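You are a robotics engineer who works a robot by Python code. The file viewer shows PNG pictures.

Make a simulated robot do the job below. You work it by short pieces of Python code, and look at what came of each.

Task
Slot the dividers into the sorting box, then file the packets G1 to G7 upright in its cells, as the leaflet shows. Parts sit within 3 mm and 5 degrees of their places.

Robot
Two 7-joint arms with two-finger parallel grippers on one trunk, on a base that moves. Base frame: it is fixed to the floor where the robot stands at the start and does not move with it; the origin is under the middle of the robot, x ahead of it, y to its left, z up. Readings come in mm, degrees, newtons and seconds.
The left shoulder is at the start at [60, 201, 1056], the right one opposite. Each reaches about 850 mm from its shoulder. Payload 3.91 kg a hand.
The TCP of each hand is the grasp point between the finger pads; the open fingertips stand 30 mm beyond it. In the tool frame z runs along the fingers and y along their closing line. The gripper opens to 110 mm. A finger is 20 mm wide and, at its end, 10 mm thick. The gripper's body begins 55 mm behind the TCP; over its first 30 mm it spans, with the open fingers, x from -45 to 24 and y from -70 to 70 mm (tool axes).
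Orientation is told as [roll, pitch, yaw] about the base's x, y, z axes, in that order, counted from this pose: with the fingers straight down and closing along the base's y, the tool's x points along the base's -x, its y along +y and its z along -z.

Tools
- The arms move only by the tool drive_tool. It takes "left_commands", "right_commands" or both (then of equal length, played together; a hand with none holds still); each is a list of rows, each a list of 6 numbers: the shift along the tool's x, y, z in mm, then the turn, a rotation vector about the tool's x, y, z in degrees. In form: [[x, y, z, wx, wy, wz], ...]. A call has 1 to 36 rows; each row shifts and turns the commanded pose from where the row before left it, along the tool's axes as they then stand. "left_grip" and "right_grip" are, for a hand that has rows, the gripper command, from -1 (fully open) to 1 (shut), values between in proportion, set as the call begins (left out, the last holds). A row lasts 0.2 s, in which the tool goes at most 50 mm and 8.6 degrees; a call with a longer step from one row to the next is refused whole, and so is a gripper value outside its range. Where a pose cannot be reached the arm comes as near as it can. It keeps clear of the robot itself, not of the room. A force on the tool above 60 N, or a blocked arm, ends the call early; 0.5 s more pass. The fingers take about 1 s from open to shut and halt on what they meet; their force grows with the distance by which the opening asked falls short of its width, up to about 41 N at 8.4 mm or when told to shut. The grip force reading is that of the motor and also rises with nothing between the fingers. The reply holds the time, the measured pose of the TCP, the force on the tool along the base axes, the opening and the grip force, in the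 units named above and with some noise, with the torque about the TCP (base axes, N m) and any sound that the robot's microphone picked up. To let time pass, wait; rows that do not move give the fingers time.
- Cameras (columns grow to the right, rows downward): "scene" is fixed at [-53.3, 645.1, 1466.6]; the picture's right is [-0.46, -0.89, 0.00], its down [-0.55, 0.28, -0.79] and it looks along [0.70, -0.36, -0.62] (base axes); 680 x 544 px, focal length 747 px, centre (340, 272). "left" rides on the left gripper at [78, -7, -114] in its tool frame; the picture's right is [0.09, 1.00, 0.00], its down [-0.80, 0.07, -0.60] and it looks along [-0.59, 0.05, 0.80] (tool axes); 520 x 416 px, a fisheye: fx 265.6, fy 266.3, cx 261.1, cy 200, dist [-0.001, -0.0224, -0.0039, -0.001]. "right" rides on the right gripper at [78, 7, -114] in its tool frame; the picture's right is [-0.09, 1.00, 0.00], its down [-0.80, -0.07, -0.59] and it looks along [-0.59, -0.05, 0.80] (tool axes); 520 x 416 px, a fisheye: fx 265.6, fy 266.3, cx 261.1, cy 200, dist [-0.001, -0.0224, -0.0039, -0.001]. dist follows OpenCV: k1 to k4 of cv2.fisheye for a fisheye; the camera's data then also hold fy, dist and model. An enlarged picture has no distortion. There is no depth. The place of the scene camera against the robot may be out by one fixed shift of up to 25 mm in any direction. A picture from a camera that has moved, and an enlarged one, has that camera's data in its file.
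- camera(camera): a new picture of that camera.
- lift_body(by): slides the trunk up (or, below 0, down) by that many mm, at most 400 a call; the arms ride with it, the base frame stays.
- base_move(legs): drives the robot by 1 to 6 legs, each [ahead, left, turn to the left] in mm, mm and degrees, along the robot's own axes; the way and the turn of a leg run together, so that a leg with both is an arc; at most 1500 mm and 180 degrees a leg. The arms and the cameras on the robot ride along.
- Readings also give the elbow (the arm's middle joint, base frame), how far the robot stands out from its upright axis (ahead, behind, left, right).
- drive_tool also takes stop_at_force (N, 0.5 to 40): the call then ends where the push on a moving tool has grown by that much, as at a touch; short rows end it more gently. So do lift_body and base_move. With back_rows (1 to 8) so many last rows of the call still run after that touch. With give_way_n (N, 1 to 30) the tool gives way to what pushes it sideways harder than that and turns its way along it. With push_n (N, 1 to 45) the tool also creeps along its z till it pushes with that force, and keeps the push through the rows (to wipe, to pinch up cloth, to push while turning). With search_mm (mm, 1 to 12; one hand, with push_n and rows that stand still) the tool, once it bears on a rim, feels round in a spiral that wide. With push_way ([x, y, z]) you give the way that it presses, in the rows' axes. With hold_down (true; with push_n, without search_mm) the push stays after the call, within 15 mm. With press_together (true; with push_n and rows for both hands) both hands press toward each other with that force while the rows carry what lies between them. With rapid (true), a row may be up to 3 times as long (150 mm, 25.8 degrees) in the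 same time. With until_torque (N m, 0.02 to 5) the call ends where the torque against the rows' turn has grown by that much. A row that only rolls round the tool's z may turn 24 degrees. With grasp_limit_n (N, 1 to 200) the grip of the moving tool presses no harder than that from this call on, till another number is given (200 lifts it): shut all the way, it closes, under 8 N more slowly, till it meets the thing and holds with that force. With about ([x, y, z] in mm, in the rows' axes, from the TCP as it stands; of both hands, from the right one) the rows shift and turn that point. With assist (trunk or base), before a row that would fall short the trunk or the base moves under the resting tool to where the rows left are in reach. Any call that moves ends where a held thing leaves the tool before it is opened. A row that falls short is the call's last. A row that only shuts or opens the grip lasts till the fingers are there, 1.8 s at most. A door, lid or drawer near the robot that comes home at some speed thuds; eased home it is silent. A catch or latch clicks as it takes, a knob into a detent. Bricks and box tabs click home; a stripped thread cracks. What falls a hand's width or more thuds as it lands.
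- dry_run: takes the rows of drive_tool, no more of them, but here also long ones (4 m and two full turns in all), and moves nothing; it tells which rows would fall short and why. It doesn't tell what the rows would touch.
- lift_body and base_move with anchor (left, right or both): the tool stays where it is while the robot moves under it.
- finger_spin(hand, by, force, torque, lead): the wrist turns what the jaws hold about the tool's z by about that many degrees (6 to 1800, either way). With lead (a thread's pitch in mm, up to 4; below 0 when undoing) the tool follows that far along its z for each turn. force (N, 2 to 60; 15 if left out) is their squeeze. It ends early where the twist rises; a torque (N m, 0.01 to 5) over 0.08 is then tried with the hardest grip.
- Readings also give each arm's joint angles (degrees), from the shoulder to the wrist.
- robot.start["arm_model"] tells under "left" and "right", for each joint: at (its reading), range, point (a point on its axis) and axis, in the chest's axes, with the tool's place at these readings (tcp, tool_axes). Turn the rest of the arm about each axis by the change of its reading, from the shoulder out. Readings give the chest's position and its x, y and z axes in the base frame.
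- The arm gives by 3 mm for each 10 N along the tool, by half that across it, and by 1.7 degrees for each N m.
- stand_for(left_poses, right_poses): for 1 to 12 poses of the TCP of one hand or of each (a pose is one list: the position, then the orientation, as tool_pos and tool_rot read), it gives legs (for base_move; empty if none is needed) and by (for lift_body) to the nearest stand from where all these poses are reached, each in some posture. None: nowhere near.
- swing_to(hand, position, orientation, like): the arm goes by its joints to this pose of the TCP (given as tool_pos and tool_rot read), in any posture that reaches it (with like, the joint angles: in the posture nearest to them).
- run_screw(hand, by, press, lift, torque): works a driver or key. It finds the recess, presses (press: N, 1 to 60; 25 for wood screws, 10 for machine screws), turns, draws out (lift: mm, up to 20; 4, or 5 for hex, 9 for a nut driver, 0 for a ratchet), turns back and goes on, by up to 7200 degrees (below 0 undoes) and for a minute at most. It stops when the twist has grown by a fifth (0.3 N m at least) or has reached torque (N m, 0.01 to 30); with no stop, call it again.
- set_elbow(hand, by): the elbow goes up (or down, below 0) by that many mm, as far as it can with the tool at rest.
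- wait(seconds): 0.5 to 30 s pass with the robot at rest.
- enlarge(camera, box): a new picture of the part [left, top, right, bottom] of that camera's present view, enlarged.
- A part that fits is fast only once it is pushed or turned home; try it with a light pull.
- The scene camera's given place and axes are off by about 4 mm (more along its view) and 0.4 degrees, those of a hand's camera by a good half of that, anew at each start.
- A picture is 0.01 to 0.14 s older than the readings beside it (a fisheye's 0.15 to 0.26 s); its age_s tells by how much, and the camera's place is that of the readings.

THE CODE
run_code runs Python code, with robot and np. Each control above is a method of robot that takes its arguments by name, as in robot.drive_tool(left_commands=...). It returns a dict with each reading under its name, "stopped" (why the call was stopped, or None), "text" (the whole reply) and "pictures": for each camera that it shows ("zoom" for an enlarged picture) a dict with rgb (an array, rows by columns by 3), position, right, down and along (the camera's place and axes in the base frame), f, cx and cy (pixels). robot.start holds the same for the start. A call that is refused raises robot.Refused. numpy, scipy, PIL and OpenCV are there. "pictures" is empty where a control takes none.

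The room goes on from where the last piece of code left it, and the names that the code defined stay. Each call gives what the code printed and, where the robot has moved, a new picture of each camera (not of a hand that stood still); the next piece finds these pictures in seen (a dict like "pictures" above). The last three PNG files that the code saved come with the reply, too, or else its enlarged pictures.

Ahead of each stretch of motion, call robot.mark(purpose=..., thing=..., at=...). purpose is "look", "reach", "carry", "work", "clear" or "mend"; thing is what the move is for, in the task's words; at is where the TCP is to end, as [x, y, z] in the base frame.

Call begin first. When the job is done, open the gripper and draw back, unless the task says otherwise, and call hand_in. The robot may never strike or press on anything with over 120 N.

Request:
begin()

```text
The code runs in /workdir/runs/start0.
time: 0.0
left_tool_pos: [459.1, 418.9, 1080.8]
left_tool_rot: [0.0, 0.0, 0.0]
left_force: [0.2, 0.2, -0.2]
left_torque: [-0.01, 0.0, -0.03]
left_opening: 110.1
left_grip_force: 0.1
left_joint angles: [14.1, 18.2, -4.5, 77.5, -18.0, 78.3, -15.6]
left_elbow: [162.9, 334.6, 1350.8]
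right_tool_pos: [445.1, -30.5, 1128.2]
right_tool_rot: [0.0, 0.1, 0.0]
right_force: [-0.4, -0.2, 0.5]
right_torque: [0.01, 0.01, 0.02]
right_opening: 109.9
right_grip_force: 0.1
right_joint angles: [-29.7, 28.7, 5.9, 79.0, -19.2, 84.7, 39.0]
right_elbow: [201.1, -227.2, 1363.4]
trunk travel left (down, up): [-500.0, 90.0]
robot x, y, heading: [2.8, -0.5, -0.3]
stands out: [505.0, 287.0, 489.0, 301.0]
chest position: [1.2, 2.6, 1056.7]
chest axes: [[1.0, 0.0, -0.0018], [0.0, 1.0, -0.0008], [0.0018, 0.0008, 1.0]]
at 0 s; pictures: scene, right, left
```

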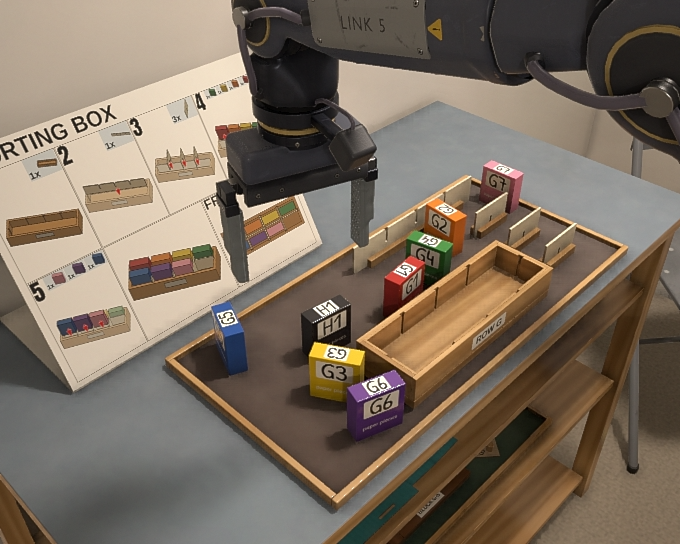

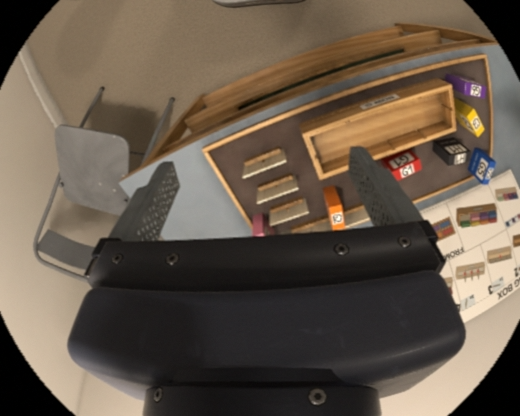

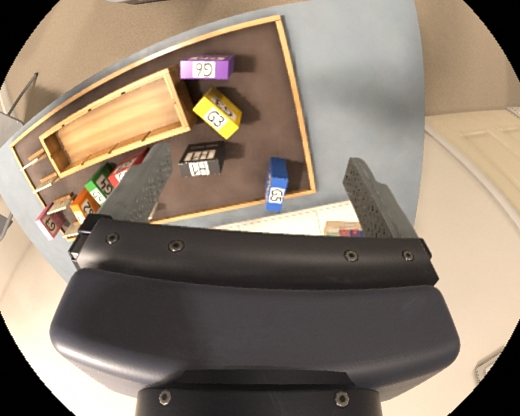

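```python
print(robot.start.keys())
print(robot.start['text'])
for k,p in robot.start['pictures'].items():
    print(k,{a:b for a,b in p.items() if a!='rgb'})
print(robot.start['arm_model'])
r=robot.enlarge(camera='scene',box=[0,60,260,268])
r=robot.enlarge(camera='scene',box=[0,190,250,390])
r=robot.enlarge(camera='scene',box=[110,170,330,346])
print({a:b for a,b in r['pictures']['zoom'].items() if a!='rgb'}, r['pictures']['zoom']['rgb'].shape)
```

```text
dict_keys(['stopped', 'text', 'time', 'left_tool_pos', 'left_tool_rot', 'left_force', 'left_torque', 'left_opening', 'left_grip_force', 'left_joint angles', 'left_elbow', 'right_tool_pos', 'right_tool_rot', 'right_force', 'right_torque', 'right_opening', 'right_grip_force', 'right_joint angles', 'right_elbow', 'trunk travel left (down, up)', 'robot x, y, heading', 'stands out', 'chest position', 'chest axes', 'pictures', 'arm_model'])
time: 0.0
left_tool_pos: [459.1, 418.9, 1080.8]
left_tool_rot: [0.0, 0.0, 0.0]
left_force: [0.2, 0.2, -0.2]
left_torque: [-0.01, 0.0, -0.03]
left_opening: 110.1
left_grip_force: 0.1
left_joint angles: [14.1, 18.2, -4.5, 77.5, -18.0, 78.3, -15.6]
left_elbow: [162.9, 334.6, 1350.8]
right_tool_pos: [445.1, -30.5, 1128.2]
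right_tool_rot: [0.0, 0.1, 0.0]
right_force: [-0.4, -0.2, 0.5]
right_torque: [0.01, 0.01, 0.02]
right_opening: 109.9
right_grip_force: 0.1
right_joint angles: [-29.7, 28.7, 5.9, 79.0, -19.2, 84.7, 39.0]
right_elbow: [201.1, -227.2, 1363.4]
trunk travel left (down, up): [-500.0, 90.0]
robot x, y, heading: [2.8, -0.5, -0.3]
stands out: [505.0, 287.0, 489.0, 301.0]
chest position: [1.2, 2.6, 1056.7]
chest axes: [[1.0, 0.0, -0.0018], [0.0, 1.0, -0.0008], [0.0018, 0.0008, 1.0]]
scene {'position': array([ -53.3,  645.1, 1466.6]), 'right': array([-0.4565, -0.8897,  0.    ]), 'down': array([-0.5479,  0.2811, -0.7879]), 'along': array([ 0.701 , -0.3597, -0.6158]), 'f': 747.3, 'cx': 340.0, 'cy': 272.0, 'age_s': 0.111}
right {'position': array([ 367.2,  -25.5, 1242.1]), 'right': array([ 0.0882,  0.9961, -0.0017]), 'down': array([ 0.802 , -0.0699,  0.5932]), 'along': array([ 0.5908, -0.0537, -0.8051]), 'f': 265.6, 'cx': 261.1, 'cy': 200.0, 'fy': 266.3, 'dist': array([-0.001 , -0.0224, -0.0039, -0.001 ]), 'model': 'fisheye', 'age_s': 0.199}
left {'position': array([ 381.3,  411.8, 1195. ]), 'right': array([-8.840e-02,  9.961e-01, -1.000e-04]), 'down': array([0.8013, 0.0712, 0.594 ]), 'along': array([ 0.5917,  0.0524, -0.8044]), 'f': 265.6, 'cx': 261.1, 'cy': 200.0, 'fy': 266.3, 'dist': array([-0.001 , -0.0224, -0.0039, -0.001 ]), 'model': 'fisheye', 'age_s': 0.185}
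{'left': {'at': [14.12, 18.22, -4.49, 77.53, -17.97, 78.32, -15.57], 'range': [[-129.0, 129.0], [-84.0, 118.0], [-147.0, 147.0], [2.0, 152.0], [-164.0, 164.0], [-115.0, 115.0], [-172.0, 172.0]], 'point': [[58.4, 145.5, -150.7], [58.1, 200.5, 0.5], [88.7, 240.8, 88.4], [160.0, 334.6, 293.5], [254.3, 360.9, 273.6], [454.5, 416.7, 231.2], [454.7, 416.8, 161.2]], 'axis': [[-0.0017, 0.3421, 0.9397], [-0.2434, 0.9113, -0.3322], [-0.3017, -0.3967, -0.867], [-0.3148, 0.8998, -0.3022], [-0.9439, -0.2631, 0.1997], [-0.2685, 0.9633, 0.0002], [-0.0027, -0.0009, 1.0]], 'slides': [False, False, False, False, False, False, False], 'tcp': [455.1, 416.9, 26.2], 'tool_axes': [[-1.0, 0.0, -0.0027], [0.0, 1.0, 0.0009], [0.0027, 0.0009, -1.0]]}, 'right': {'at': [-29.7, 28.66, 5.88, 79.01, -19.2, 84.71, 39.0], 'range': [[-129.0, 129.0], [-84.0, 118.0], [-147.0, 147.0], [2.0, 152.0], [-164.0, 164.0], [-115.0, 115.0], [-172.0, 172.0]], 'point': [[58.4, -147.0, -151.0], [58.1, -202.3, 0.2], [100.2, -210.2, 92.1], [198.3, -228.8, 306.5], [275.6, -166.2, 297.6], [439.8, -33.2, 278.5], [440.0, -33.2, 208.5]], 'axis': [[0.0017, 0.3437, -0.9391], [-0.496, 0.8157, 0.2976], [0.415, -0.0784, 0.9065], [-0.5716, 0.7527, 0.3268], [0.774, 0.6268, -0.0898], [-0.6294, 0.7771, -0.0008], [0.0025, 0.001, -1.0]], 'slides': [False, False, False, False, False, False, False], 'tcp': [440.3, -33.0, 73.5], 'tool_axes': [[-1.0, -0.0001, -0.0025], [-0.0001, 1.0, 0.001], [0.0025, 0.001, -1.0]]}}
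{'position': array([ -53.3,  645.1, 1466.6]), 'right': array([-0.4565, -0.8897,  0.    ]), 'down': array([-0.5479,  0.2811, -0.7879]), 'along': array([ 0.701 , -0.3597, -0.6158]), 'f': 2309.9, 'cx': 710.9, 'cy': 315.3, 'age_s': 0.111} (544, 680, 3)
at 0 s; pictures: 002_zoom.png, 003_zoom.png, 004_zoom.png
```

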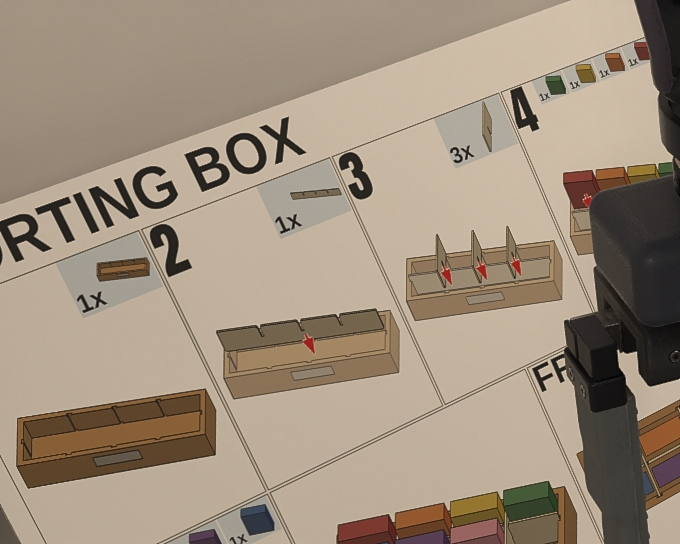

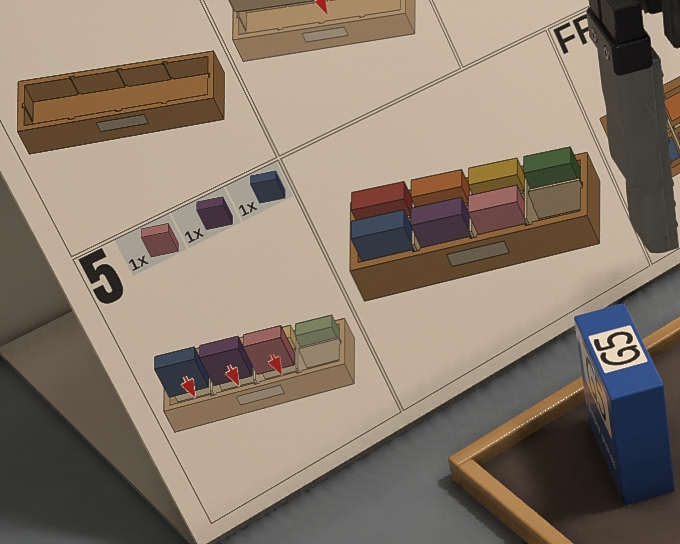

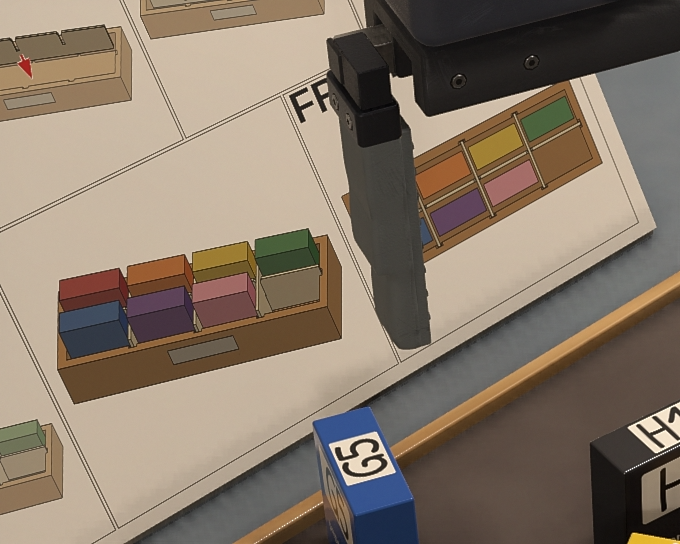

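```python
Z={}
Z['box']=robot.enlarge(camera='scene',box=[345,225,570,405])['pictures']['zoom']
Z['div']=robot.enlarge(camera='scene',box=[460,155,600,267])['pictures']['zoom']
Z['long']=robot.enlarge(camera='scene',box=[340,165,490,285])['pictures']['zoom']
```

```text
at 0 s; pictures: 005_zoom.png, 006_zoom.png, 007_zoom.png
```

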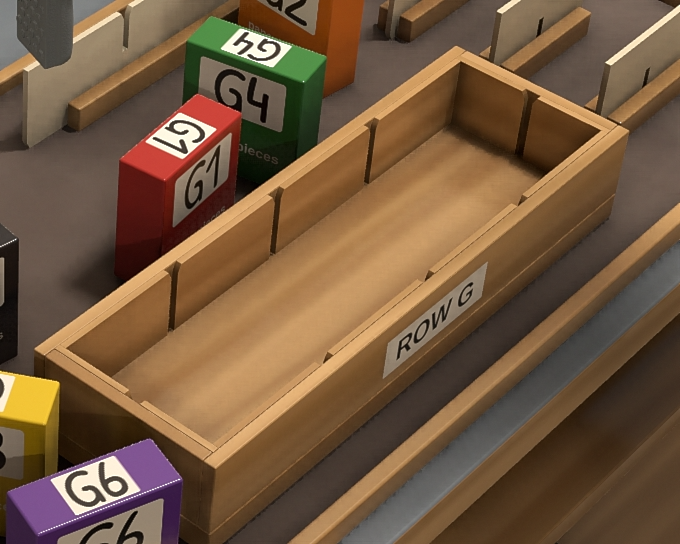

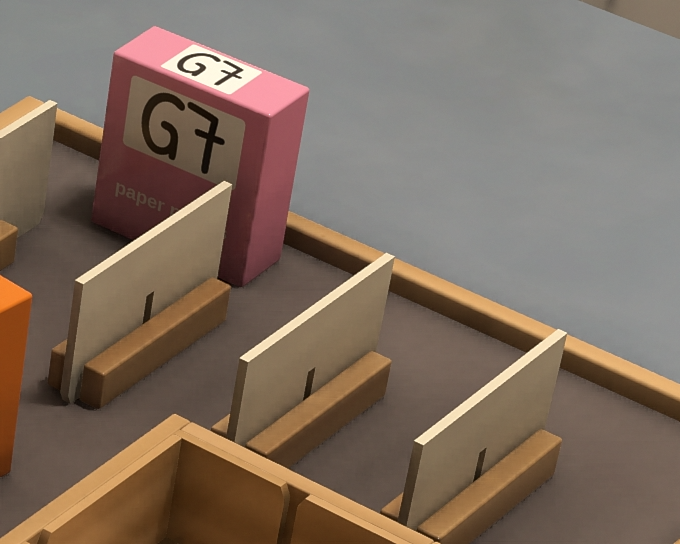

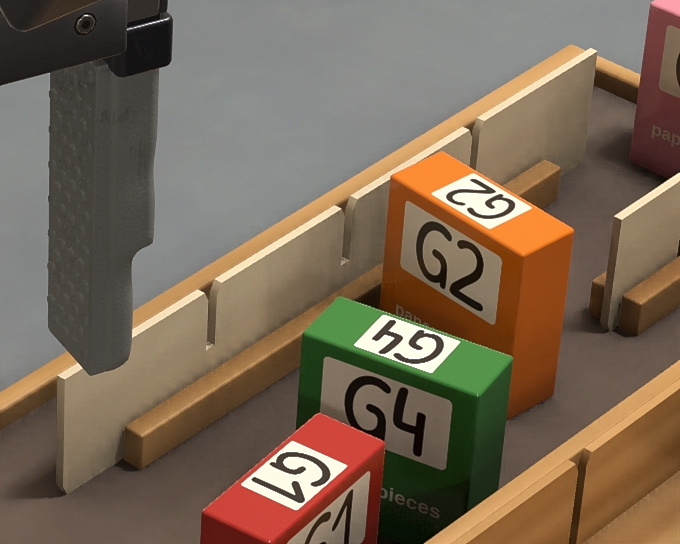

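```python
Z['r1']=robot.enlarge(camera='right',box=[290,60,470,204])['pictures']['zoom']
Z['r2']=robot.enlarge(camera='right',box=[225,130,365,242])['pictures']['zoom']
Z['l1']=robot.enlarge(camera='left',box=[25,50,205,194])['pictures']['zoom']
for k in ['r1','r2','l1','box']:
    print(k,{a:b for a,b in Z[k].items() if a!='rgb'},Z[k]['rgb'].shape)
```

```text
r1 {'position': array([ 367.2,  -25.5, 1242.1]), 'right': array([ 0.0882,  0.9961, -0.0017]), 'down': array([ 0.802 , -0.0699,  0.5932]), 'along': array([ 0.5908, -0.0537, -0.8051]), 'f': 470.9, 'cx': -51.6, 'cy': 446.3, 'age_s': 0.199} (520, 520, 3)
r2 {'position': array([ 367.2,  -25.5, 1242.1]), 'right': array([ 0.0882,  0.9961, -0.0017]), 'down': array([ 0.802 , -0.0699,  0.5932]), 'along': array([ 0.5908, -0.0537, -0.8051]), 'f': 922.1, 'cx': 129.0, 'cy': 313.6, 'age_s': 0.199} (520, 520, 3)
l1 {'position': array([ 381.3,  411.8, 1195. ]), 'right': array([-8.840e-02,  9.961e-01, -1.000e-04]), 'down': array([0.8013, 0.0712, 0.594 ]), 'along': array([ 0.5917,  0.0524, -0.8044]), 'f': 360.3, 'cx': 597.1, 'cy': 453.2, 'age_s': 0.185} (520, 520, 3)
box {'position': array([ -53.3,  645.1, 1466.6]), 'right': array([-0.4565, -0.8897,  0.    ]), 'down': array([-0.5479,  0.2811, -0.7879]), 'along': array([ 0.701 , -0.3597, -0.6158]), 'f': 2258.5, 'cx': -15.1, 'cy': 142.0, 'age_s': 0.111} (544, 680, 3)
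at 0 s; pictures: 008_zoom.png, 009_zoom.png, 010_zoom.png
```

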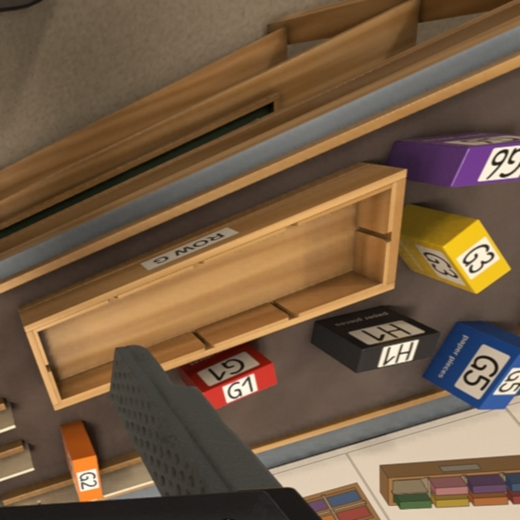

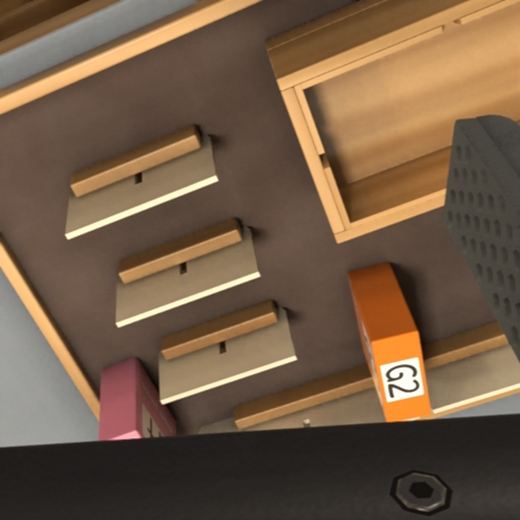

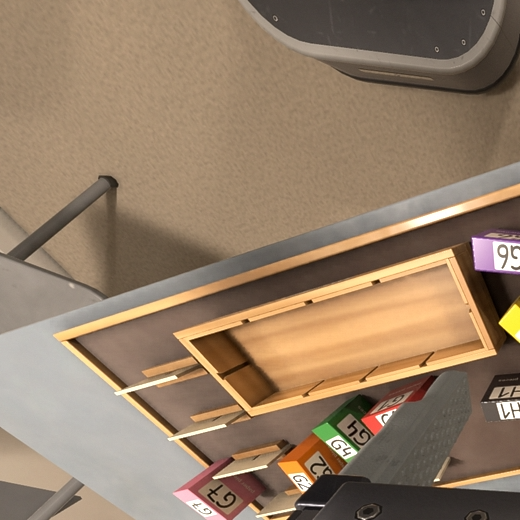

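```python
import cv2
from PIL import Image, ImageDraw
from scipy.spatial.transform import Rotation as Rot
from scipy.optimize import least_squares
np.set_printoptions(precision=2,suppress=True,linewidth=150)
def camR(p):
    M=np.array([p['right'],p['down'],p['along']],float).T
    u,s,vt=np.linalg.svd(M); return u@vt
def ray(p,uv):
    u,v=uv
    if p.get('model')=='fisheye':
        K=np.array([[p['f'],0,p['cx']],[0,p['fy'],p['cy']],[0,0,1]])
        x,y=cv2.fisheye.undistortPoints(np.array([[[u,v]]],float),K,np.array(p['dist']))[0,0]
    else:
        x=(u-p['cx'])/p['f']; y=(v-p['cy'])/p.get('fy',p['f'])
    d=camR(p)@np.array([x,y,1.]); return np.array(p['position'],float),d/np.linalg.norm(d)
def proj(p,X):
    X=np.atleast_2d(np.array(X,float)); c=(X-p['position'])@camR(p)
    if p.get('model')=='fisheye':
        r=np.hypot(c[:,0],c[:,1]); th=np.arctan2(r,c[:,2]); k=p['dist']
        td=th*(1+k[0]*th**2+k[1]*th**4+k[2]*th**6+k[3]*th**8)
        o=np.c_[p['cx']+p['f']*td*c[:,0]/r,p['cy']+p['fy']*td*c[:,1]/r]
    else:
        o=np.c_[p['cx']+p['f']*c[:,0]/c[:,2],p['cy']+p.get('fy',p['f'])*c[:,1]/c[:,2]]
    return o
def tri(obs):
    A=np.zeros((3,3));b=np.zeros(3);rs=[]
    for p,uv in obs:
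        o,d=ray(p,uv);M=np.eye(3)-np.outer(d,d);A+=M;b+=M@o;rs.append((o,M))
    X=np.linalg.solve(A,b)
    return X,np.array([np.linalg.norm(M@(X-o)) for o,M in rs])
def onz(p,uv,z):
    o,d=ray(p,uv); return o+d*(z-o[2])/d[2]
C={'BL':[('box',(36,349)),('r1',(394,287)),('l1',(497,353))],
'FL':[('box',(216,469)),('r1',(405,170)),('l1',(454,249))],
'FR':[('box',(628,129)),('r1',(24,327)),('l1',(174,333)),('r2',(278,82))],
'BR':[('box',(458,46)),('r1',(57,409)),('l1',(251,418)),('r2',(338,243))]}
for k,o in C.items():
    print(k,*tri([(Z[a],b) for a,b in o]), '| hands', *tri([(Z[a],b) for a,b in o if a!='box']))
```

```text
BL [521.46 326.85 851.31] [1.79 2.04 1.73] | hands [521.11 325.79 853.83] [1.28 1.28]
FL [434.73 297.11 849.57] [1.71 2.49 1.81] | hands [434.95 296.36 851.95] [1.71 1.71]
FR [528.8   24.56 852.67] [3.97 1.99 2.34 2.94] | hands [528.76  24.75 855.87] [0.77 2.39 1.65]
BR [614.85  55.35 854.78] [5.18 1.8  2.49 2.06] | hands [614.92  55.54 857.74] [1.13 0.32 0.98]
at 0 s; pictures: none, as the robot has not moved
```

```python
Z['p1']=robot.enlarge(camera='scene',box=[290,330,440,450])['pictures']['zoom']
Z['p2']=robot.enlarge(camera='scene',box=[200,275,360,403])['pictures']['zoom']
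Z['l2']=robot.enlarge(camera='left',box=[160,45,330,215])['pictures']['zoom']
```

```text
at 0 s; pictures: 011_zoom.png, 012_zoom.png, 013_zoom.png
```

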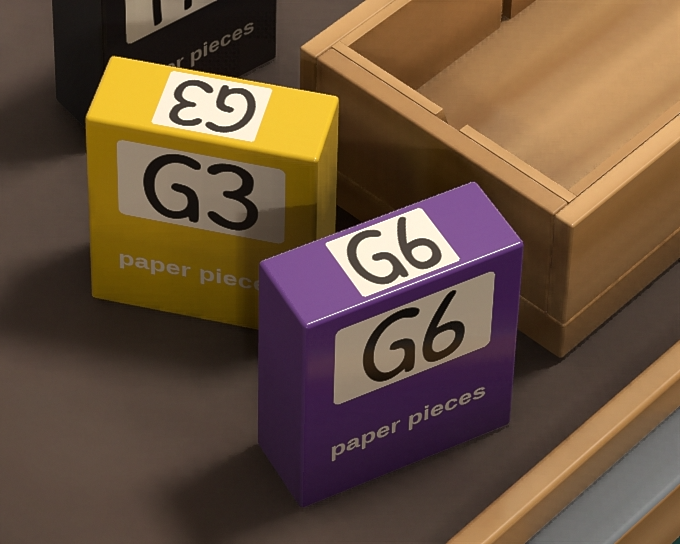

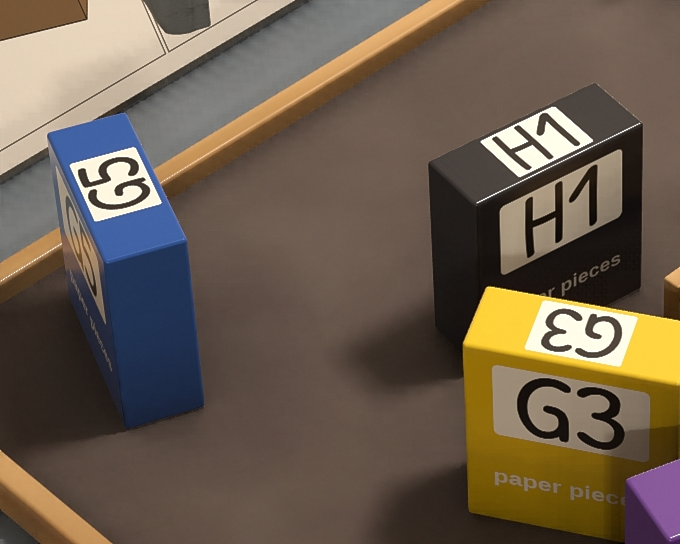

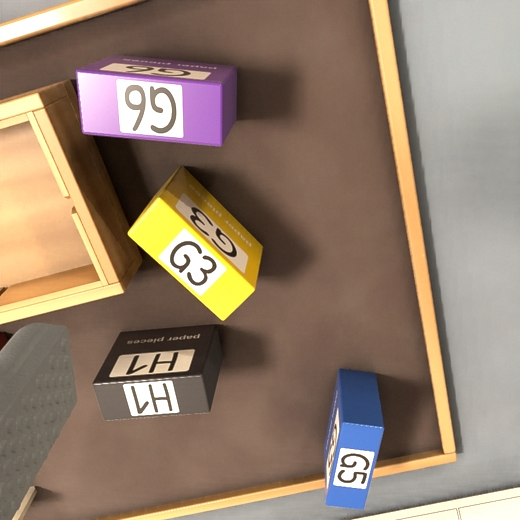

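```python
def toolR(rot):
    return Rot.from_euler('xyz',rot,degrees=True).as_matrix()@np.diag([-1.,1,-1])
S=robot.start
for k in Z:
    Z[k]['cam']={'r':'right','l':'left'}[k[0]] if k in('r1','r2','l1','l2') else 'scene'
def Rz(a):
    a=np.radians(a);return np.array([[np.cos(a),-np.sin(a),0],[np.sin(a),np.cos(a),0],[0,0,1]])
tops={'G6':{'p1':[(259,262),(474,181),(523,242),(306,326)],'l2':[(77,70),(223,84),(221,146),(83,134)]},
'G3':{'p1':[(110,57),(339,97),(320,162),(87,120)],'l2':[(127,235),(160,196),(256,287),(223,320)],'r1':[(449,262),(490,236),(510,268),(475,294)]},
'G5':{'p2':[(48,133),(126,113),(187,240),(105,262)],'l2':[(340,421),(384,426),(365,508),(326,504)]},
'H1':{'p2':[(429,163),(597,84),(642,123),(476,203)],'l2':[(94,381),(201,376),(210,413),(105,419)]},
'G1':{'box':[(119,159),(199,95),(241,111),(162,178)],'r1':[(203,391),(270,362),(277,383),(216,409)]},
'G4':{'box':[(186,42),(214,16),(326,55),(298,84)]},
'G2':{'long':[(391,175),(441,152),(574,230),(524,256)],'r2':[(371,342),(418,333)]},
'G7':{'div':[(114,51),(154,27),(309,88),(270,116)]}}
print(tri([(Z['p1'],(259,262)),(Z['l2'],(221,146))]),tri([(Z['p1'],(523,242)),(Z['l2'],(77,70))]))
for k,v in tops.items():
    for n,pts in v.items():
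        if len(pts)==4:
            P=np.array([onz(Z[n],q,868) for q in pts])
            e=np.roll(P,-1,0)-P
            print(k,n,P.mean(0),np.linalg.norm(e,axis=1),np.degrees(np.arctan2(e[:,1],e[:,0])))
for a,b in [((80,282),(296,357)),((228,182),(161,401)),((243,359),(260,274)),((391,256),(116,324)),((418,442),(217,178)),((563,331),(66,236))]:
    print(*tri([(Z['div'],a),(Z['r2'],b)]))
```

```text
(array([446.2 , 377.84, 863.05]), array([1.95, 1.95])) (array([421.87, 318.25, 864.86]), array([2.11, 2.11]))
G6 p1 [431.35 351.87 868.  ] [59.5  23.04 59.24 23.08] [ -90.2  -179.68   89.83    0.96]
G6 l2 [432.65 346.98 868.  ] [60.18 23.81 59.74 24.04] [ 90.27  -1.55 -89.49 179.51]
G3 p1 [494.62 367.73 868.  ] [60.05 23.58 59.93 23.45] [-131.27  139.85   48.61  -39.83]
G3 l2 [496.6  363.62 868.  ] [25.05 59.71 24.71 59.72] [ 139.39   49.37  -40.57 -130.31]
G3 r1 [505.51 372.05 868.  ] [26.32 38.65 24.26 43.63] [ 129.86   48.4   -39.16 -129.25]
G5 p2 [608.93 457.91 868.  ] [23.29 59.29 23.46 59.21] [-94.6  175.97  85.23  -4.2 ]
G5 l2 [610.32 455.69 868.  ] [25.12 59.9  24.27 59.95] [ 87.53  -2.66 -92.37 178.16]
H1 p2 [571.11 343.46 868.  ] [59.61 21.98 58.53 22.05] [ -80.86 -170.74   99.18   12.05]
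H1 l2 [574.03 340.2  868.  ] [58.1  23.19 59.32 23.97] [  98.05   11.89  -81.16 -171.14]
G1 box [593.78 217.9  868.  ] [58.98 21.07 59.9  21.76] [ -66.65 -150.87  114.08   26.52]
G1 r1 [598.11 218.16 868.  ] [56.92 25.31 53.05 26.44] [ 115.47   30.26  -63.95 -141.46]
G4 box [633.13 154.72 868.  ] [25.27 57.27 26.71 57.44] [ -61.99 -149.78  118.46   28.77]
G2 long [688.66  90.55 868.  ] [22.48 59.36 22.97 59.98] [ -79.01 -167.97  102.56   11.56]
G7 div [744.3  -53.96 868.  ] [22.2  58.85 23.53 59.85] [ -71.89 -159.27  110.66   19.43]
[689.53  35.92 848.33] [3.24 3.24]
[714.84 -39.68 848.85] [3.14 3.14]
[633.59  16.5  847.57] [3.24 3.24]
[659.35 -60.29 846.79] [3.55 3.55]
[577.42  -3.75 846.04] [3.15 3.15]
[603.07 -80.21 845.99] [3.49 3.49]
at 0 s; pictures: none, as the robot has not moved
```

```python
def zoom(name,cam,box):
    p=robot.enlarge(camera=cam,box=[float(b) for b in box])['pictures']['zoom'];p['cam']=cam;Z[name]=p;return p
zoom('b1',"scene",[470,230,560,302]);zoom('b2',"scene",[350,295,460,383]);zoom('l3','left',[115,60,200,145]);
```

```text
at 0 s; pictures: 014_zoom.png, 015_zoom.png, 016_zoom.png
```

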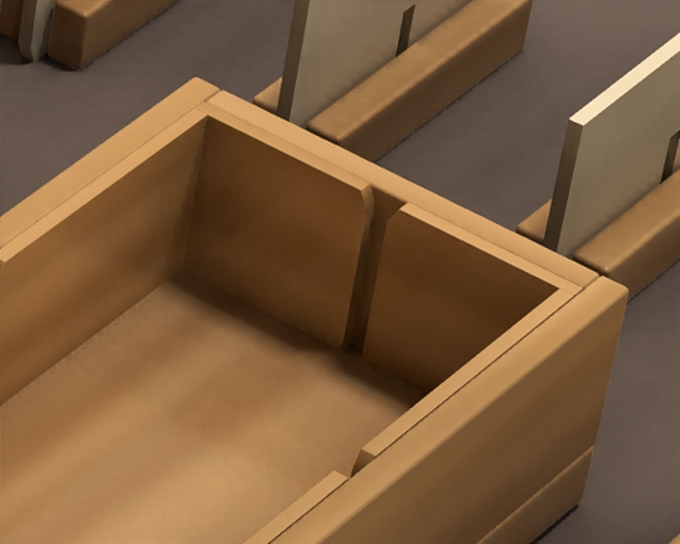

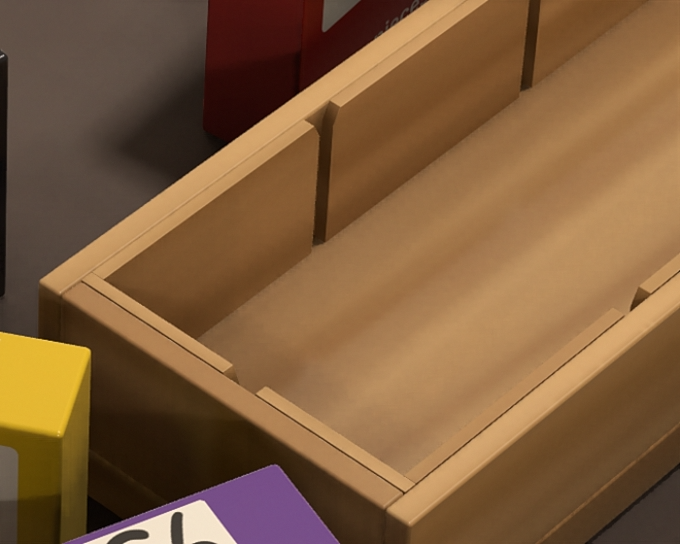

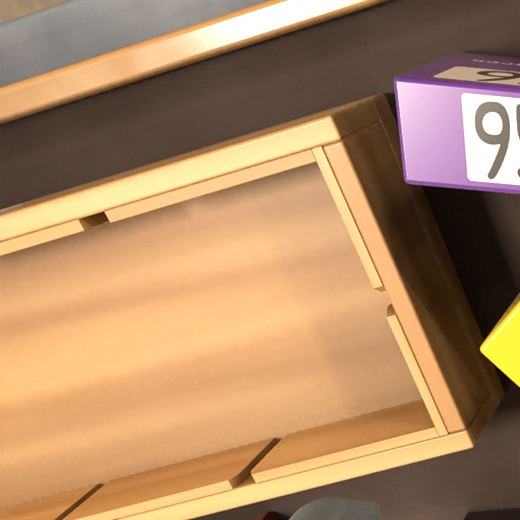

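```python
par={'z0':800.,'bx':525.,'by':176.,'ba':19.,'Lo':287.,'Wo':92.,'Li':269.,'Wi':74.,'zt':853.,'zf':812.,'m':8.,'g':4.,'p':68.,
'PL':60.,'PW':24.,'PH':66.,'DL':80.,'DT':3.,'DH':45.,'LL':274.,'LH':45.}
for k,(x,y,a) in {'G6':(432,348,90),'G3':(496,365,49),'G5':(610,456,-3),'H1':(573,341,99),'G1':(595,217,114),'G4':(634,154,29),'G2':(690,90,12),'G7':(745,-54,20),
  'D1':(702,-2,109),'D2':(646,-22,109),'D3':(590,-42,109),'LD':(740,120,109)}.items():
    par[k+'x']=x;par[k+'y']=y;par[k+'a']=a
for c in ('scene','left','right'):
    for i in range(6): par[c+str(i)]=0.
def fixcam(p,P=None):
    P=P or par
    c=p['cam'];e=np.array([P[c+str(i)] for i in range(6)])
    R=camR(p);q=dict(p);R2=R@Rot.from_rotvec(np.radians(e[3:])).as_matrix()
    q['position']=np.array(p['position'])+R@e[:3];q['right'],q['down'],q['along']=R2.T
    return q
def BX(P,x,y,z): return Rz(P['ba'])@np.array([x,y,0.])+np.array([P['bx'],P['by'],z])
def OB(P,k,x,y,z): return Rz(P[k+'a'])@np.array([x,y,0.])+np.array([P[k+'x'],P[k+'y'],P['z0']+z])
outer=lambda sx,sy,z='zt':(lambda P:BX(P,sx*P['Wo']/2,sy*P['Lo']/2,P[z]))
inner=lambda sx,sy,z='zt':(lambda P:BX(P,sx*P['Wi']/2,sy*P['Li']/2,P[z]))
em=lambda sx,sy,w='m',z='zt':(lambda P:BX(P,sx*P[w]/2,sy*P['Li']/2,P[z]))
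sm=lambda sx,k,s,w='m',z='zt':(lambda P:BX(P,sx*P['Wi']/2,k*P['p']+s*P[w]/2,P[z]))
pk=lambda k,sx,sy,t:(lambda P:OB(P,k,sx*P['PL']/2,sy*P['PW']/2,t*P['PH']))
dv=lambda k,sx,sy,t=1:(lambda P:OB(P,k,sx*P['DL']/2,sy*P['DT']/2,t*P['DH']))
ld=lambda sx,sy,t=1:(lambda P:OB(P,'LD',sx*P['LL']/2,sy*P['DT']/2,t*P['LH']))
OBS=[('b1',(196,76),outer(1,-1)),('b1',(629,290),outer(-1,-1)),('b1',(208,116),inner(1,-1)),('b1',(560,291),inner(-1,-1)),('b1',(184,272),inner(1,-1,'zf')),
('b1',(362,189),em(1,-1)),('b1',(399,208),em(-1,-1)),('b1',(342,349),em(1,-1,'g','zf')),('b1',(361,358),em(-1,-1,'g','zf')),('b1',(580,505),outer(-1,-1,'z0')),
('b1',(360,451),sm(-1,-1,-1)),('b1',(337,470),sm(-1,-1,1)),
('b2',(39,283),outer(1,1)),('b2',(409,528),outer(-1,1)),('b2',(104,281),inner(1,1)),('b2',(405,476),inner(-1,1)),('b2',(233,365),em(1,1)),('b2',(267,387),em(-1,1)),
('b2',(313,125),sm(1,1,1)),('b2',(339,106),sm(1,1,-1)),('b2',(313,247),sm(1,1,1,'g','zf')),('b2',(326,240),sm(1,1,-1,'g','zf')),('b2',(520,93),sm(1,0,1,'g','zf')),('b2',(531,86),sm(1,0,-1,'g','zf')),
('b2',(613,308),sm(-1,1,1)),('b2',(639,287),sm(-1,1,-1)),
('l3',(331,114),outer(-1,1)),('l3',(472,447),outer(1,1)),('l3',(315,161),inner(-1,1)),('l3',(435,428),inner(1,1)),('l3',(373,290),em(-1,1)),('l3',(386,317),em(1,1)),
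('l3',(83,232),sm(-1,1,-1)),('l3',(109,224),sm(-1,1,1)),('l3',(229,481),sm(1,1,-1)),('l3',(251,475),sm(1,1,1)),
('l1',(174,333),outer(-1,-1)),('l1',(251,418),outer(1,-1)),('r2',(278,82),outer(-1,-1)),('r2',(338,243),outer(1,-1)),('r1',(394,287),outer(1,1)),('r1',(405,170),outer(-1,1)),
('r2',(302,90),inner(-1,-1)),('r2',(351,223),inner(1,-1)),('p1',(561,358),outer(-1,1,'z0')),('r2',(266,41),outer(-1,-1,'z0'))]
def addnear(n,uv,cands,L=None):
    q=fixcam(Z[n]);d=[np.linalg.norm(proj(q,f(par))[0]-uv) for f in cands]
    (OBS if L is None else L).append((n,uv,cands[int(np.argmin(d))]))
SS=[(1,1),(1,-1),(-1,-1),(-1,1)]
for k,v in tops.items():
    for n,pts in v.items():
        if n=='r1' or (n=='r2'): continue
        c=[pk(k,a,b,1) for a,b in SS]
        pr=np.array([proj(Z[n],f(par))[0] for f in c]); off=np.mean(pts,0)-pr.mean(0)
        for q in pts: OBS.append((n,q,c[int(np.argmin(np.linalg.norm(pr+off-q,axis=1)))]))
OBS+=[('p1',(303,506),pk('G6',1,1,0)),('p1',(510,427),pk('G6',-1,1,0)),('p1',(93,297),pk('G3',1,1,0)),('p2',(126,427),pk('G5',-1,1,0)),('p2',(204,406),pk('G5',-1,-1,0)),
('div',(243,286),pk('G7',-1,1,0)),('div',(279,259),pk('G7',-1,-1,0)),('div',(92,222),pk('G7',1,1,0))]
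for k,a,b,c,d,e,f in [('D1',(77,281),(83,284),(224,181),(232,184),(296,357),(161,401)),('D2',(240,357),(247,361),(388,254),(395,258),(260,274),(116,324)),('D3',(414,440),(422,444),(560,330),(567,333),(217,178),(66,236))]:
    OBS+=[('div',a,dv(k,1,-1)),('div',b,dv(k,1,1)),('div',c,dv(k,-1,-1)),('div',d,dv(k,-1,1)),('r2',e,dv(k,1,0)),('r2',f,dv(k,-1,0))]
OBS+=[('long',(58,375),ld(1,-1)),('long',(65,378),ld(1,1)),('long',(590,48),ld(-1,-1)),('long',(597,51),ld(-1,1)),('long',(65,496),ld(1,1,0))]
def campri(P):
    r=[]
    for c,st,sr in(('scene',12,.4),('left',2,.25),('right',2,.25)):
        r+=[P[c+str(i)]/st for i in range(3)]+[P[c+str(i)]/sr for i in range(3,6)]
    return r
def ptres(P,obs):
    cams={n:fixcam(Z[n],P) for n in set(o[0] for o in obs)};r=[]
    for n,uv,f in obs:
        X=f(P);q=cams[n];o,d=ray(q,uv);e=(X-o)-d*((X-o)@d);r.append(e)
    return np.array(r)
def solve(keys,fun,P0=None,**kw):
    P=dict(P0 or par)
    def F(x):
        P.update(zip(keys,x));return fun(P)
    s=least_squares(F,[P[k] for k in keys],**kw);P.update(zip(keys,s.x))
    try: sd=np.sqrt(np.diag(np.linalg.inv(s.jac.T@s.jac)))
    except Exception: sd=np.zeros(len(keys))
    return P,dict(zip(keys,sd))
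P,sd=solve(list(par),lambda P:np.r_[ptres(P,OBS).ravel()/0.5,campri(P),(P['LH']-P['DH'])/0.5],loss='soft_l1')
print({k:(round(P[k],2),round(sd[k],2)) for k in P})
e=np.linalg.norm(ptres(P,OBS),axis=1);print(e.mean(),[(OBS[i][:2],round(e[i],1)) for i in np.where(e>1.0)[0]])
par=P
```

```text
{'z0': (np.float64(808.35), np.float64(4.2)), 'bx': (np.float64(524.05), np.float64(2.46)), 'by': (np.float64(176.12), np.float64(1.79)), 'ba': (np.float64(19.23), np.float64(0.19)), 'Lo': (np.float64(285.32), np.float64(2.18)), 'Wo': (np.float64(91.84), np.float64(0.82)), 'Li': (np.float64(268.03), np.float64(2.07)), 'Wi': (np.float64(74.8), np.float64(0.67)), 'zt': (np.float64(857.14), np.float64(3.82)), 'zf': (np.float64(822.26), np.float64(4.06)), 'm': (np.float64(7.9), np.float64(0.33)), 'g': (np.float64(3.8), np.float64(0.52)), 'p': (np.float64(67.65), np.float64(0.57)), 'PL': (np.float64(58.55), np.float64(0.52)), 'PW': (np.float64(23.23), np.float64(0.27)), 'PH': (np.float64(64.62), np.float64(0.63)), 'DL': (np.float64(79.58), np.float64(0.76)), 'DT': (np.float64(2.71), np.float64(0.29)), 'DH': (np.float64(45.21), np.float64(0.69)), 'LL': (np.float64(272.69), np.float64(2.32)), 'LH': (np.float64(45.37), np.float64(0.71)), 'G6x': (np.float64(432.93), np.float64(2.16)), 'G6y': (np.float64(347.59), np.float64(1.97)), 'G6a': (np.float64(90.21), np.float64(0.4)), 'G3x': (np.float64(495.66), np.float64(2.38)), 'G3y': (np.float64(363.91), np.float64(2.06)), 'G3a': (np.float64(49.44), np.float64(0.5)), 'G5x': (np.float64(607.47), np.float64(3.06)), 'G5y': (np.float64(454.42), np.float64(2.62)), 'G5a': (np.float64(-3.25), np.float64(0.4)), 'H1x': (np.float64(571.58), np.float64(2.77)), 'H1y': (np.float64(340.8), np.float64(2.03)), 'H1a': (np.float64(99.16), np.float64(0.54)), 'G1x': (np.float64(595.54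), np.float64(2.96)), 'G1y': (np.float64(216.31), np.float64(1.87)), 'G1a': (np.float64(114.15), np.float64(0.76)), 'G4x': (np.float64(635.24), np.float64(3.19)), 'G4y': (np.float64(154.06), np.float64(2.03)), 'G4a': (np.float64(28.35), np.float64(1.25)), 'G2x': (np.float64(691.25), np.float64(3.55)), 'G2y': (np.float64(90.74), np.float64(2.25)), 'G2a': (np.float64(12.84), np.float64(0.68)), 'G7x': (np.float64(748.16), np.float64(4.03)), 'G7y': (np.float64(-52.47), np.float64(3.0)), 'G7a': (np.float64(21.16), np.float64(0.62)), 'D1x': (np.float64(701.06), np.float64(3.69)), 'D1y': (np.float64(0.22), np.float64(2.63)), 'D1a': (np.float64(109.29), np.float64(0.42)), 'D2x': (np.float64(644.72), np.float64(3.31)), 'D2y': (np.float64(-19.41), np.float64(2.69)), 'D2a': (np.float64(108.6), np.float64(0.39)), 'D3x': (np.float64(588.44), np.float64(2.97)), 'D3y': (np.float64(-39.07), np.float64(2.75)), 'D3a': (np.float64(108.75), np.float64(0.39)), 'LDx': (np.float64(735.5), np.float64(3.88)), 'LDy': (np.float64(112.65), np.float64(2.23)), 'LDa': (np.float64(109.33), np.float64(0.24)), 'scene0': (np.float64(7.35), np.float64(3.22)), 'scene1': (np.float64(-3.64), np.float64(2.85)), 'scene2': (np.float64(7.26), np.float64(5.27)), 'scene3': (np.float64(0.06), np.float64(0.12)), 'scene4': (np.float64(-0.35), np.float64(0.18)), 'scene5': (np.float64(-0.47), np.float64(0.13)), 'left0': (np.float64(-0.62), np.float64(2.06)), 'left1': (np.float64(0.29), np.float64(1.72)), 'left2': (np.float64(1.79), np.float64(2.45)), 'left3': (np.float64(-0.0), np.float64(0.19)), 'left4': (np.float64(-0.03), np.float64(0.17)), 'left5': (np.float64(0.05), np.float64(0.17)), 'right0': (np.float64(0.67), np.float64(2.13)), 'right1': (np.float64(-0.45), np.float64(1.75)), 'right2': (np.float64(-2.19), np.float64(2.51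)), 'right3': (np.float64(0.07), np.float64(0.19)), 'right4': (np.float64(0.07), np.float64(0.21)), 'right5': (np.float64(0.02), np.float64(0.16))}
0.4212988236532121 [(('b1', (184, 272)), np.float64(1.1)), (('l1', (174, 333)), np.float64(1.7)), (('l1', (251, 418)), np.float64(1.2)), (('l2', (340, 421)), np.float64(1.4)), (('l2', (201, 376)), np.float64(1.0)), (('box', (241, 111)), np.float64(1.2)), (('box', (186, 42)), np.float64(1.1)), (('box', (326, 55)), np.float64(1.7))]
at 0 s; pictures: none, as the robot has not moved
```

```python
par={k:float(v) for k,v in par.items()}
rp=[[735,113,870,0,0,-70.7],[735,113,960,0,0,-70.7],[748,-52,888,0,0,21],[748,-52,970,0,0,21],[524,176,885,0,0,-70.7],[502,240,885,0,0,19],[701,0,870,0,0,-70.7]]
lp=[[607,454,888,0,0,-3],[433,348,888,0,0,90],[595,216,888,0,0,-66],[560,150,900,0,0,-70.7]]
print(robot.stand_for(left_poses=lp,right_poses=rp)['text'])
sc=dict(S['pictures']['scene']);sc['cam']='scene';Z['sc0']=sc
T=lambda X:Rz(-19.23)@X
for uv in [(335,540),(500,385),(675,225),(338,505),(628,248)]:
    print(uv,T(onz(fixcam(sc),uv,805)))
for h in (100,200,300):
    print(h,[onz(Z['l1'],uv,h) for uv in [(245,15),(290,55),(350,75),(420,85),(480,90),(519,65)]])
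Image.fromarray(S['pictures']['right']['rgb']).resize((1040,832),Image.LANCZOS).save('a.png')
Image.fromarray(S['pictures']['left']['rgb']).resize((1040,832),Image.LANCZOS).save('b.png')
```

```text
legs: [[150.0, 75.0, 0.0]]
by: 0.0
(335, 540) [455.58 318.48 805.  ]
(500, 385) [458.98  31.49 805.  ]
(675, 225) [ 459.32 -445.09  805.  ]
(338, 505) [481.4  287.78 805.  ]
(628, 248) [ 482.73 -336.71  805.  ]
100 [array([ 168.69, -310.83,  100.  ]), array([ 217.5 , -244.27,  100.  ]), array([ 236.54, -129.17,  100.  ]), array([238.78,  16.19, 100.  ]), array([235.14, 144.08, 100.  ]), array([189.91, 229.71, 100.  ])]
200 [array([ 188.11, -244.83,  200.  ]), array([ 232.46, -184.35,  200.  ]), array([249.76, -79.77, 200.  ]), array([251.8 ,  52.31, 200.  ]), array([248.48, 168.53, 200.  ]), array([207.38, 246.34, 200.  ])]
300 [array([ 207.52, -178.84,  300.  ]), array([ 247.42, -124.44,  300.  ]), array([262.98, -30.37, 300.  ]), array([264.81,  88.44, 300.  ]), array([261.83, 192.98, 300.  ]), array([224.86, 262.97, 300.  ])]
at 0 s; pictures: scene, a.png, b.png
```

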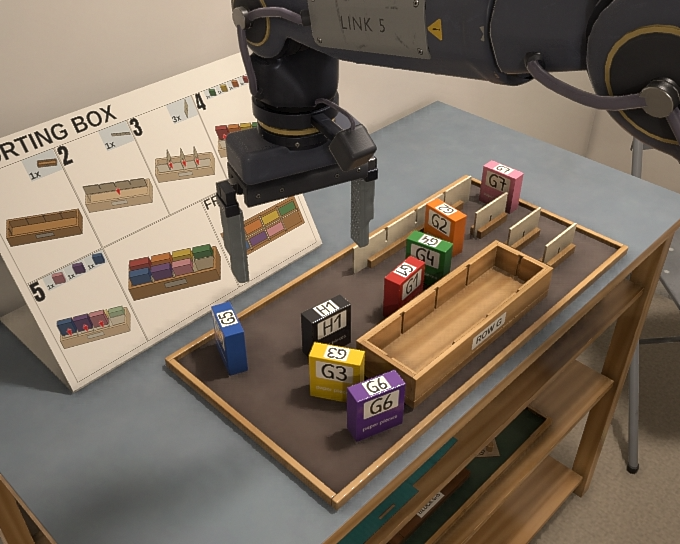

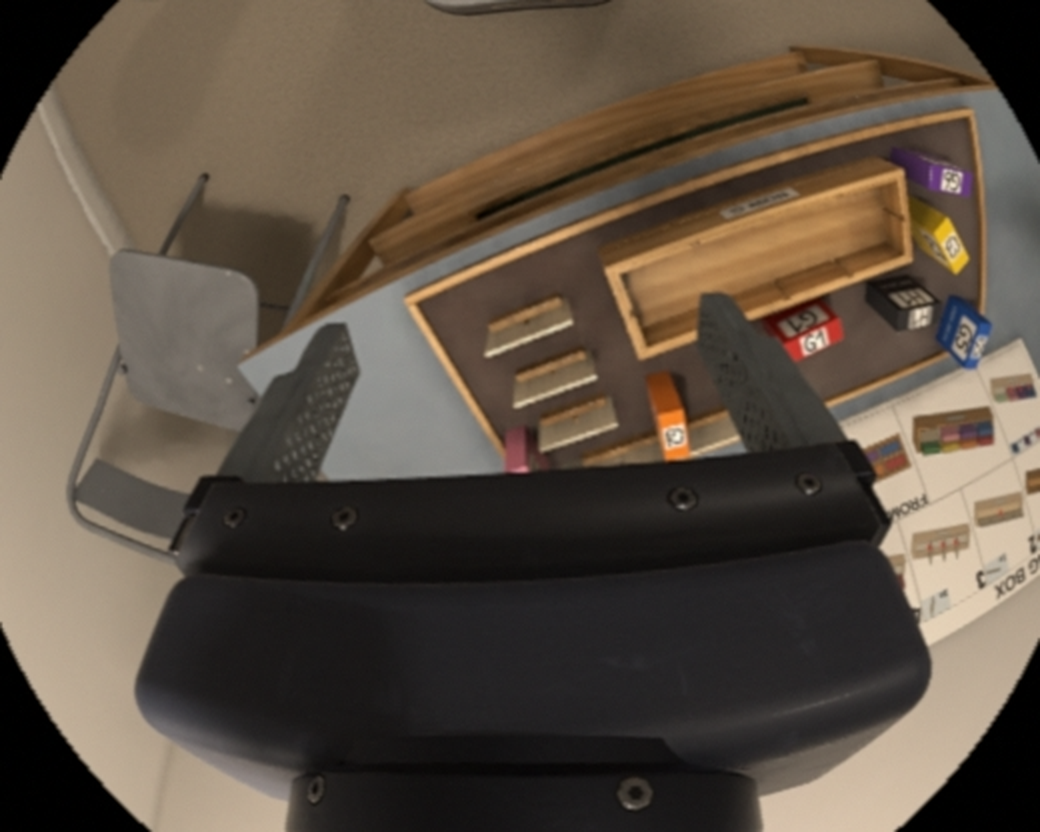

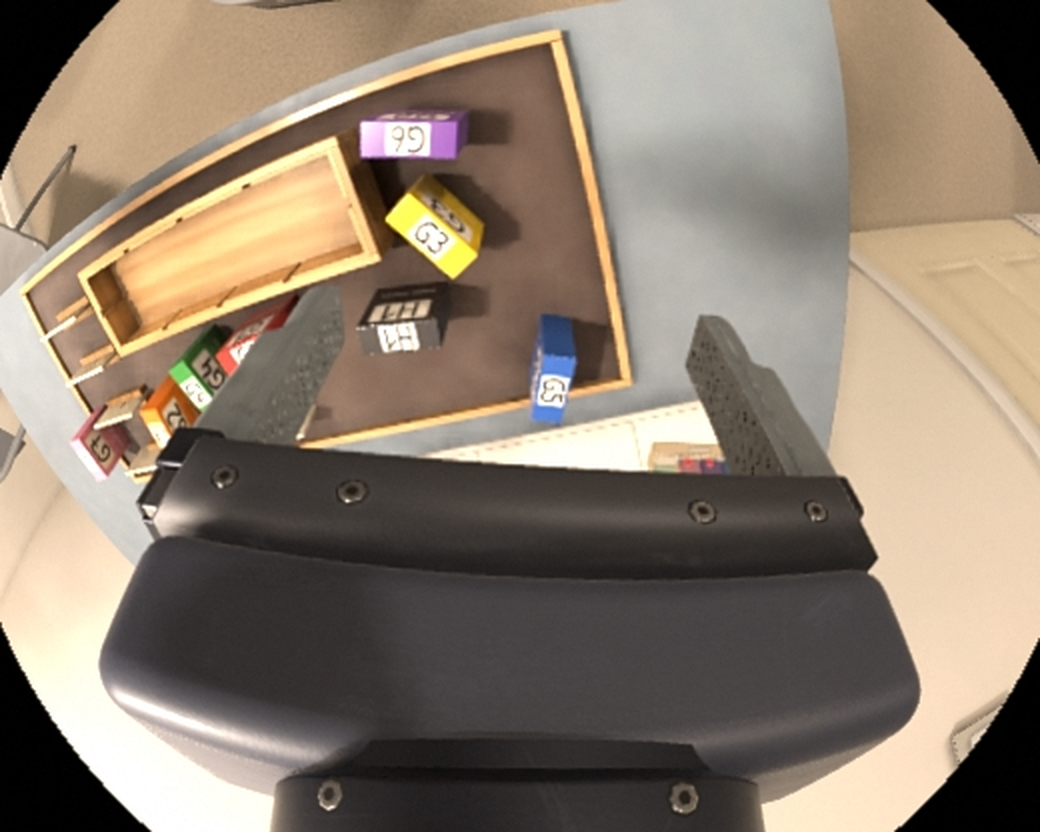

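```python
def zoomat(name,cam,X,half,base=None):
    p=base or seen[cam]
    u,v=proj(p,X)[0]
    W,H=p['rgb'].shape[1],p['rgb'].shape[0]
    hx,hy=(half,half*0.8) if cam=='scene' else (half,half)
    u=np.clip(u,hx,W-hx);v=np.clip(v,hy,H-hy)
    return zoom(name,cam,[u-hx,v-hy,u+hx,v+hy])
def drawseg(img,q,segs,col=(0,255,0),sc=1):
    for a,b in segs:
        pts=proj(q,np.linspace(a,b,8 if q.get('model')=='fisheye' else 2))
        if np.abs(pts).max()>1e5: continue
        cv2.polylines(img,[np.round((pts*sc-0.5)*16).astype(np.int32)],False,col,1,cv2.LINE_AA,4)
ims=[]
for h in('right','left'):
    t=np.array(S[h+'_tool_pos']);R=toolR(S[h+'_tool_rot']);row=[]
    for s in(-1,1):
        q=zoomat('f%s%d'%(h,s),h,t+R@[0,s*58,15],35,S['pictures'][h])
        im=q['rgb'].copy();f=lambda x,y,z:t+R@[x,s*y,z]
        drawseg(im,q,[(f(10,55,30),f(-10,55,30)),(f(10,55,30),f(10,65,30)),(f(10,55,30),f(10,55,-30)),(f(-10,55,30),f(-10,55,-30)),(f(10,65,30),f(10,65,0))])
        row.append(im)
    ims.append(np.hstack(row))
Image.fromarray(np.vstack(ims)).save('a.png')
r=robot.camera(camera='right');print(r['text'])
```

```text
taken
at 0 s; pictures: a.png
```

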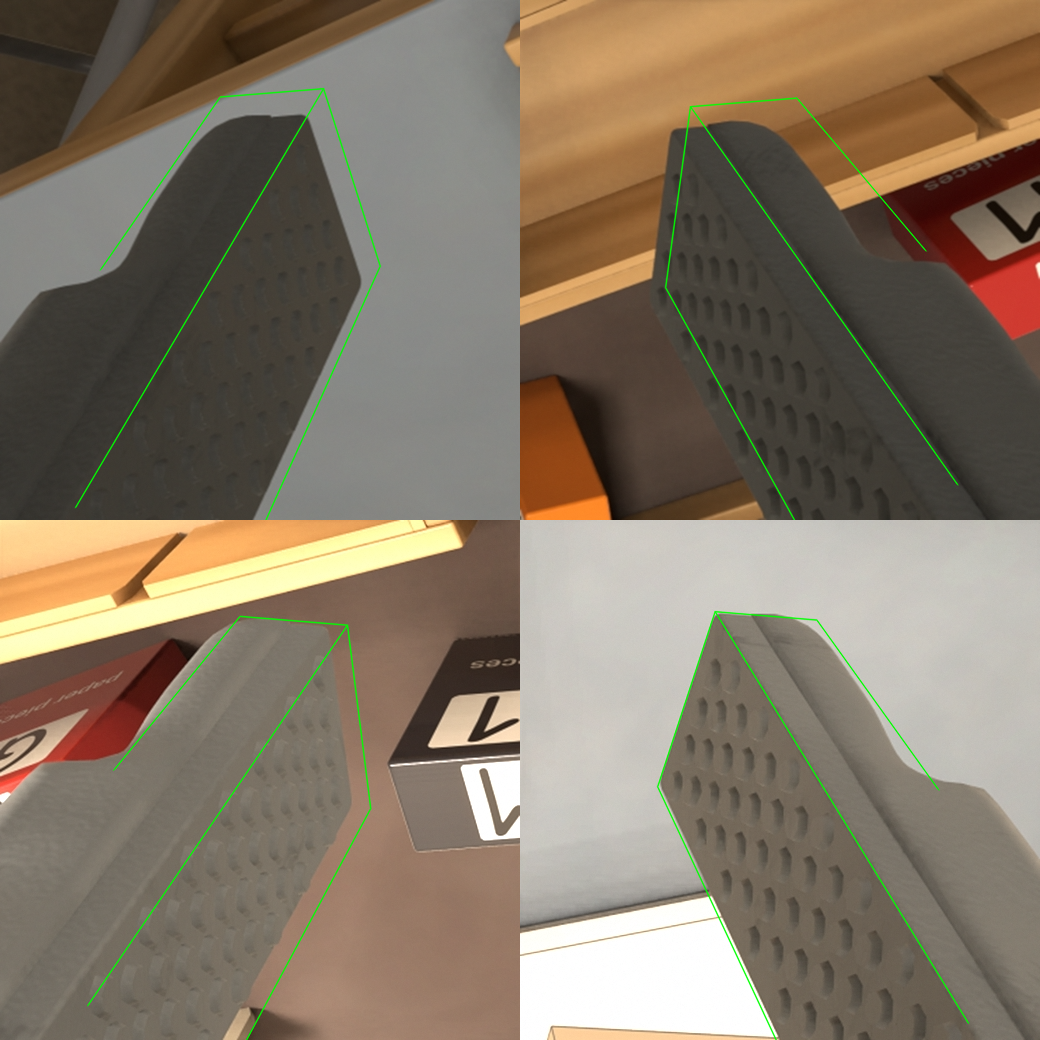

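```python
for i in range(2):
    r=robot.camera(camera='right');print(r.keys(),r['pictures']['right']['position'],r['pictures']['right']['right']*100)
for i in range(2):
    r=robot.wait(seconds=0.5);print([r[k] for k in('right_tool_pos','right_tool_rot','left_tool_pos','left_tool_rot','robot x, y, heading','chest position')])
    print(robot.camera(camera='right')['pictures']['right']['position'],robot.camera(camera='left')['pictures']['left']['position'])
```

```text
dict_keys(['stopped', 'text', 'taken', 'pictures']) [ 367.2  -25.5 1242.1] [ 8.82 99.61 -0.17]
dict_keys(['stopped', 'text', 'taken', 'pictures']) [ 367.2  -25.5 1242.1] [ 8.82 99.61 -0.17]
[[444.5, -30.4, 1127.9], [-0.1, 0.1, 0.0], [458.8, 419.4, 1080.7], [-0.1, 0.0, 0.0], [2.8, -0.5, -0.3], [1.2, 2.6, 1056.7]]
[ 366.9  -24.4 1242. ] [ 381.3  412.7 1193.8]
[[443.9, -32.0, 1127.2], [-0.1, 0.1, 0.0], [458.9, 419.3, 1080.8], [-0.1, 0.0, 0.0], [2.8, -0.5, -0.3], [1.2, 2.6, 1056.8]]
[ 367.3  -26.3 1242.5] [ 381.3  412.6 1193.8]
at 1 s; pictures: scene
```

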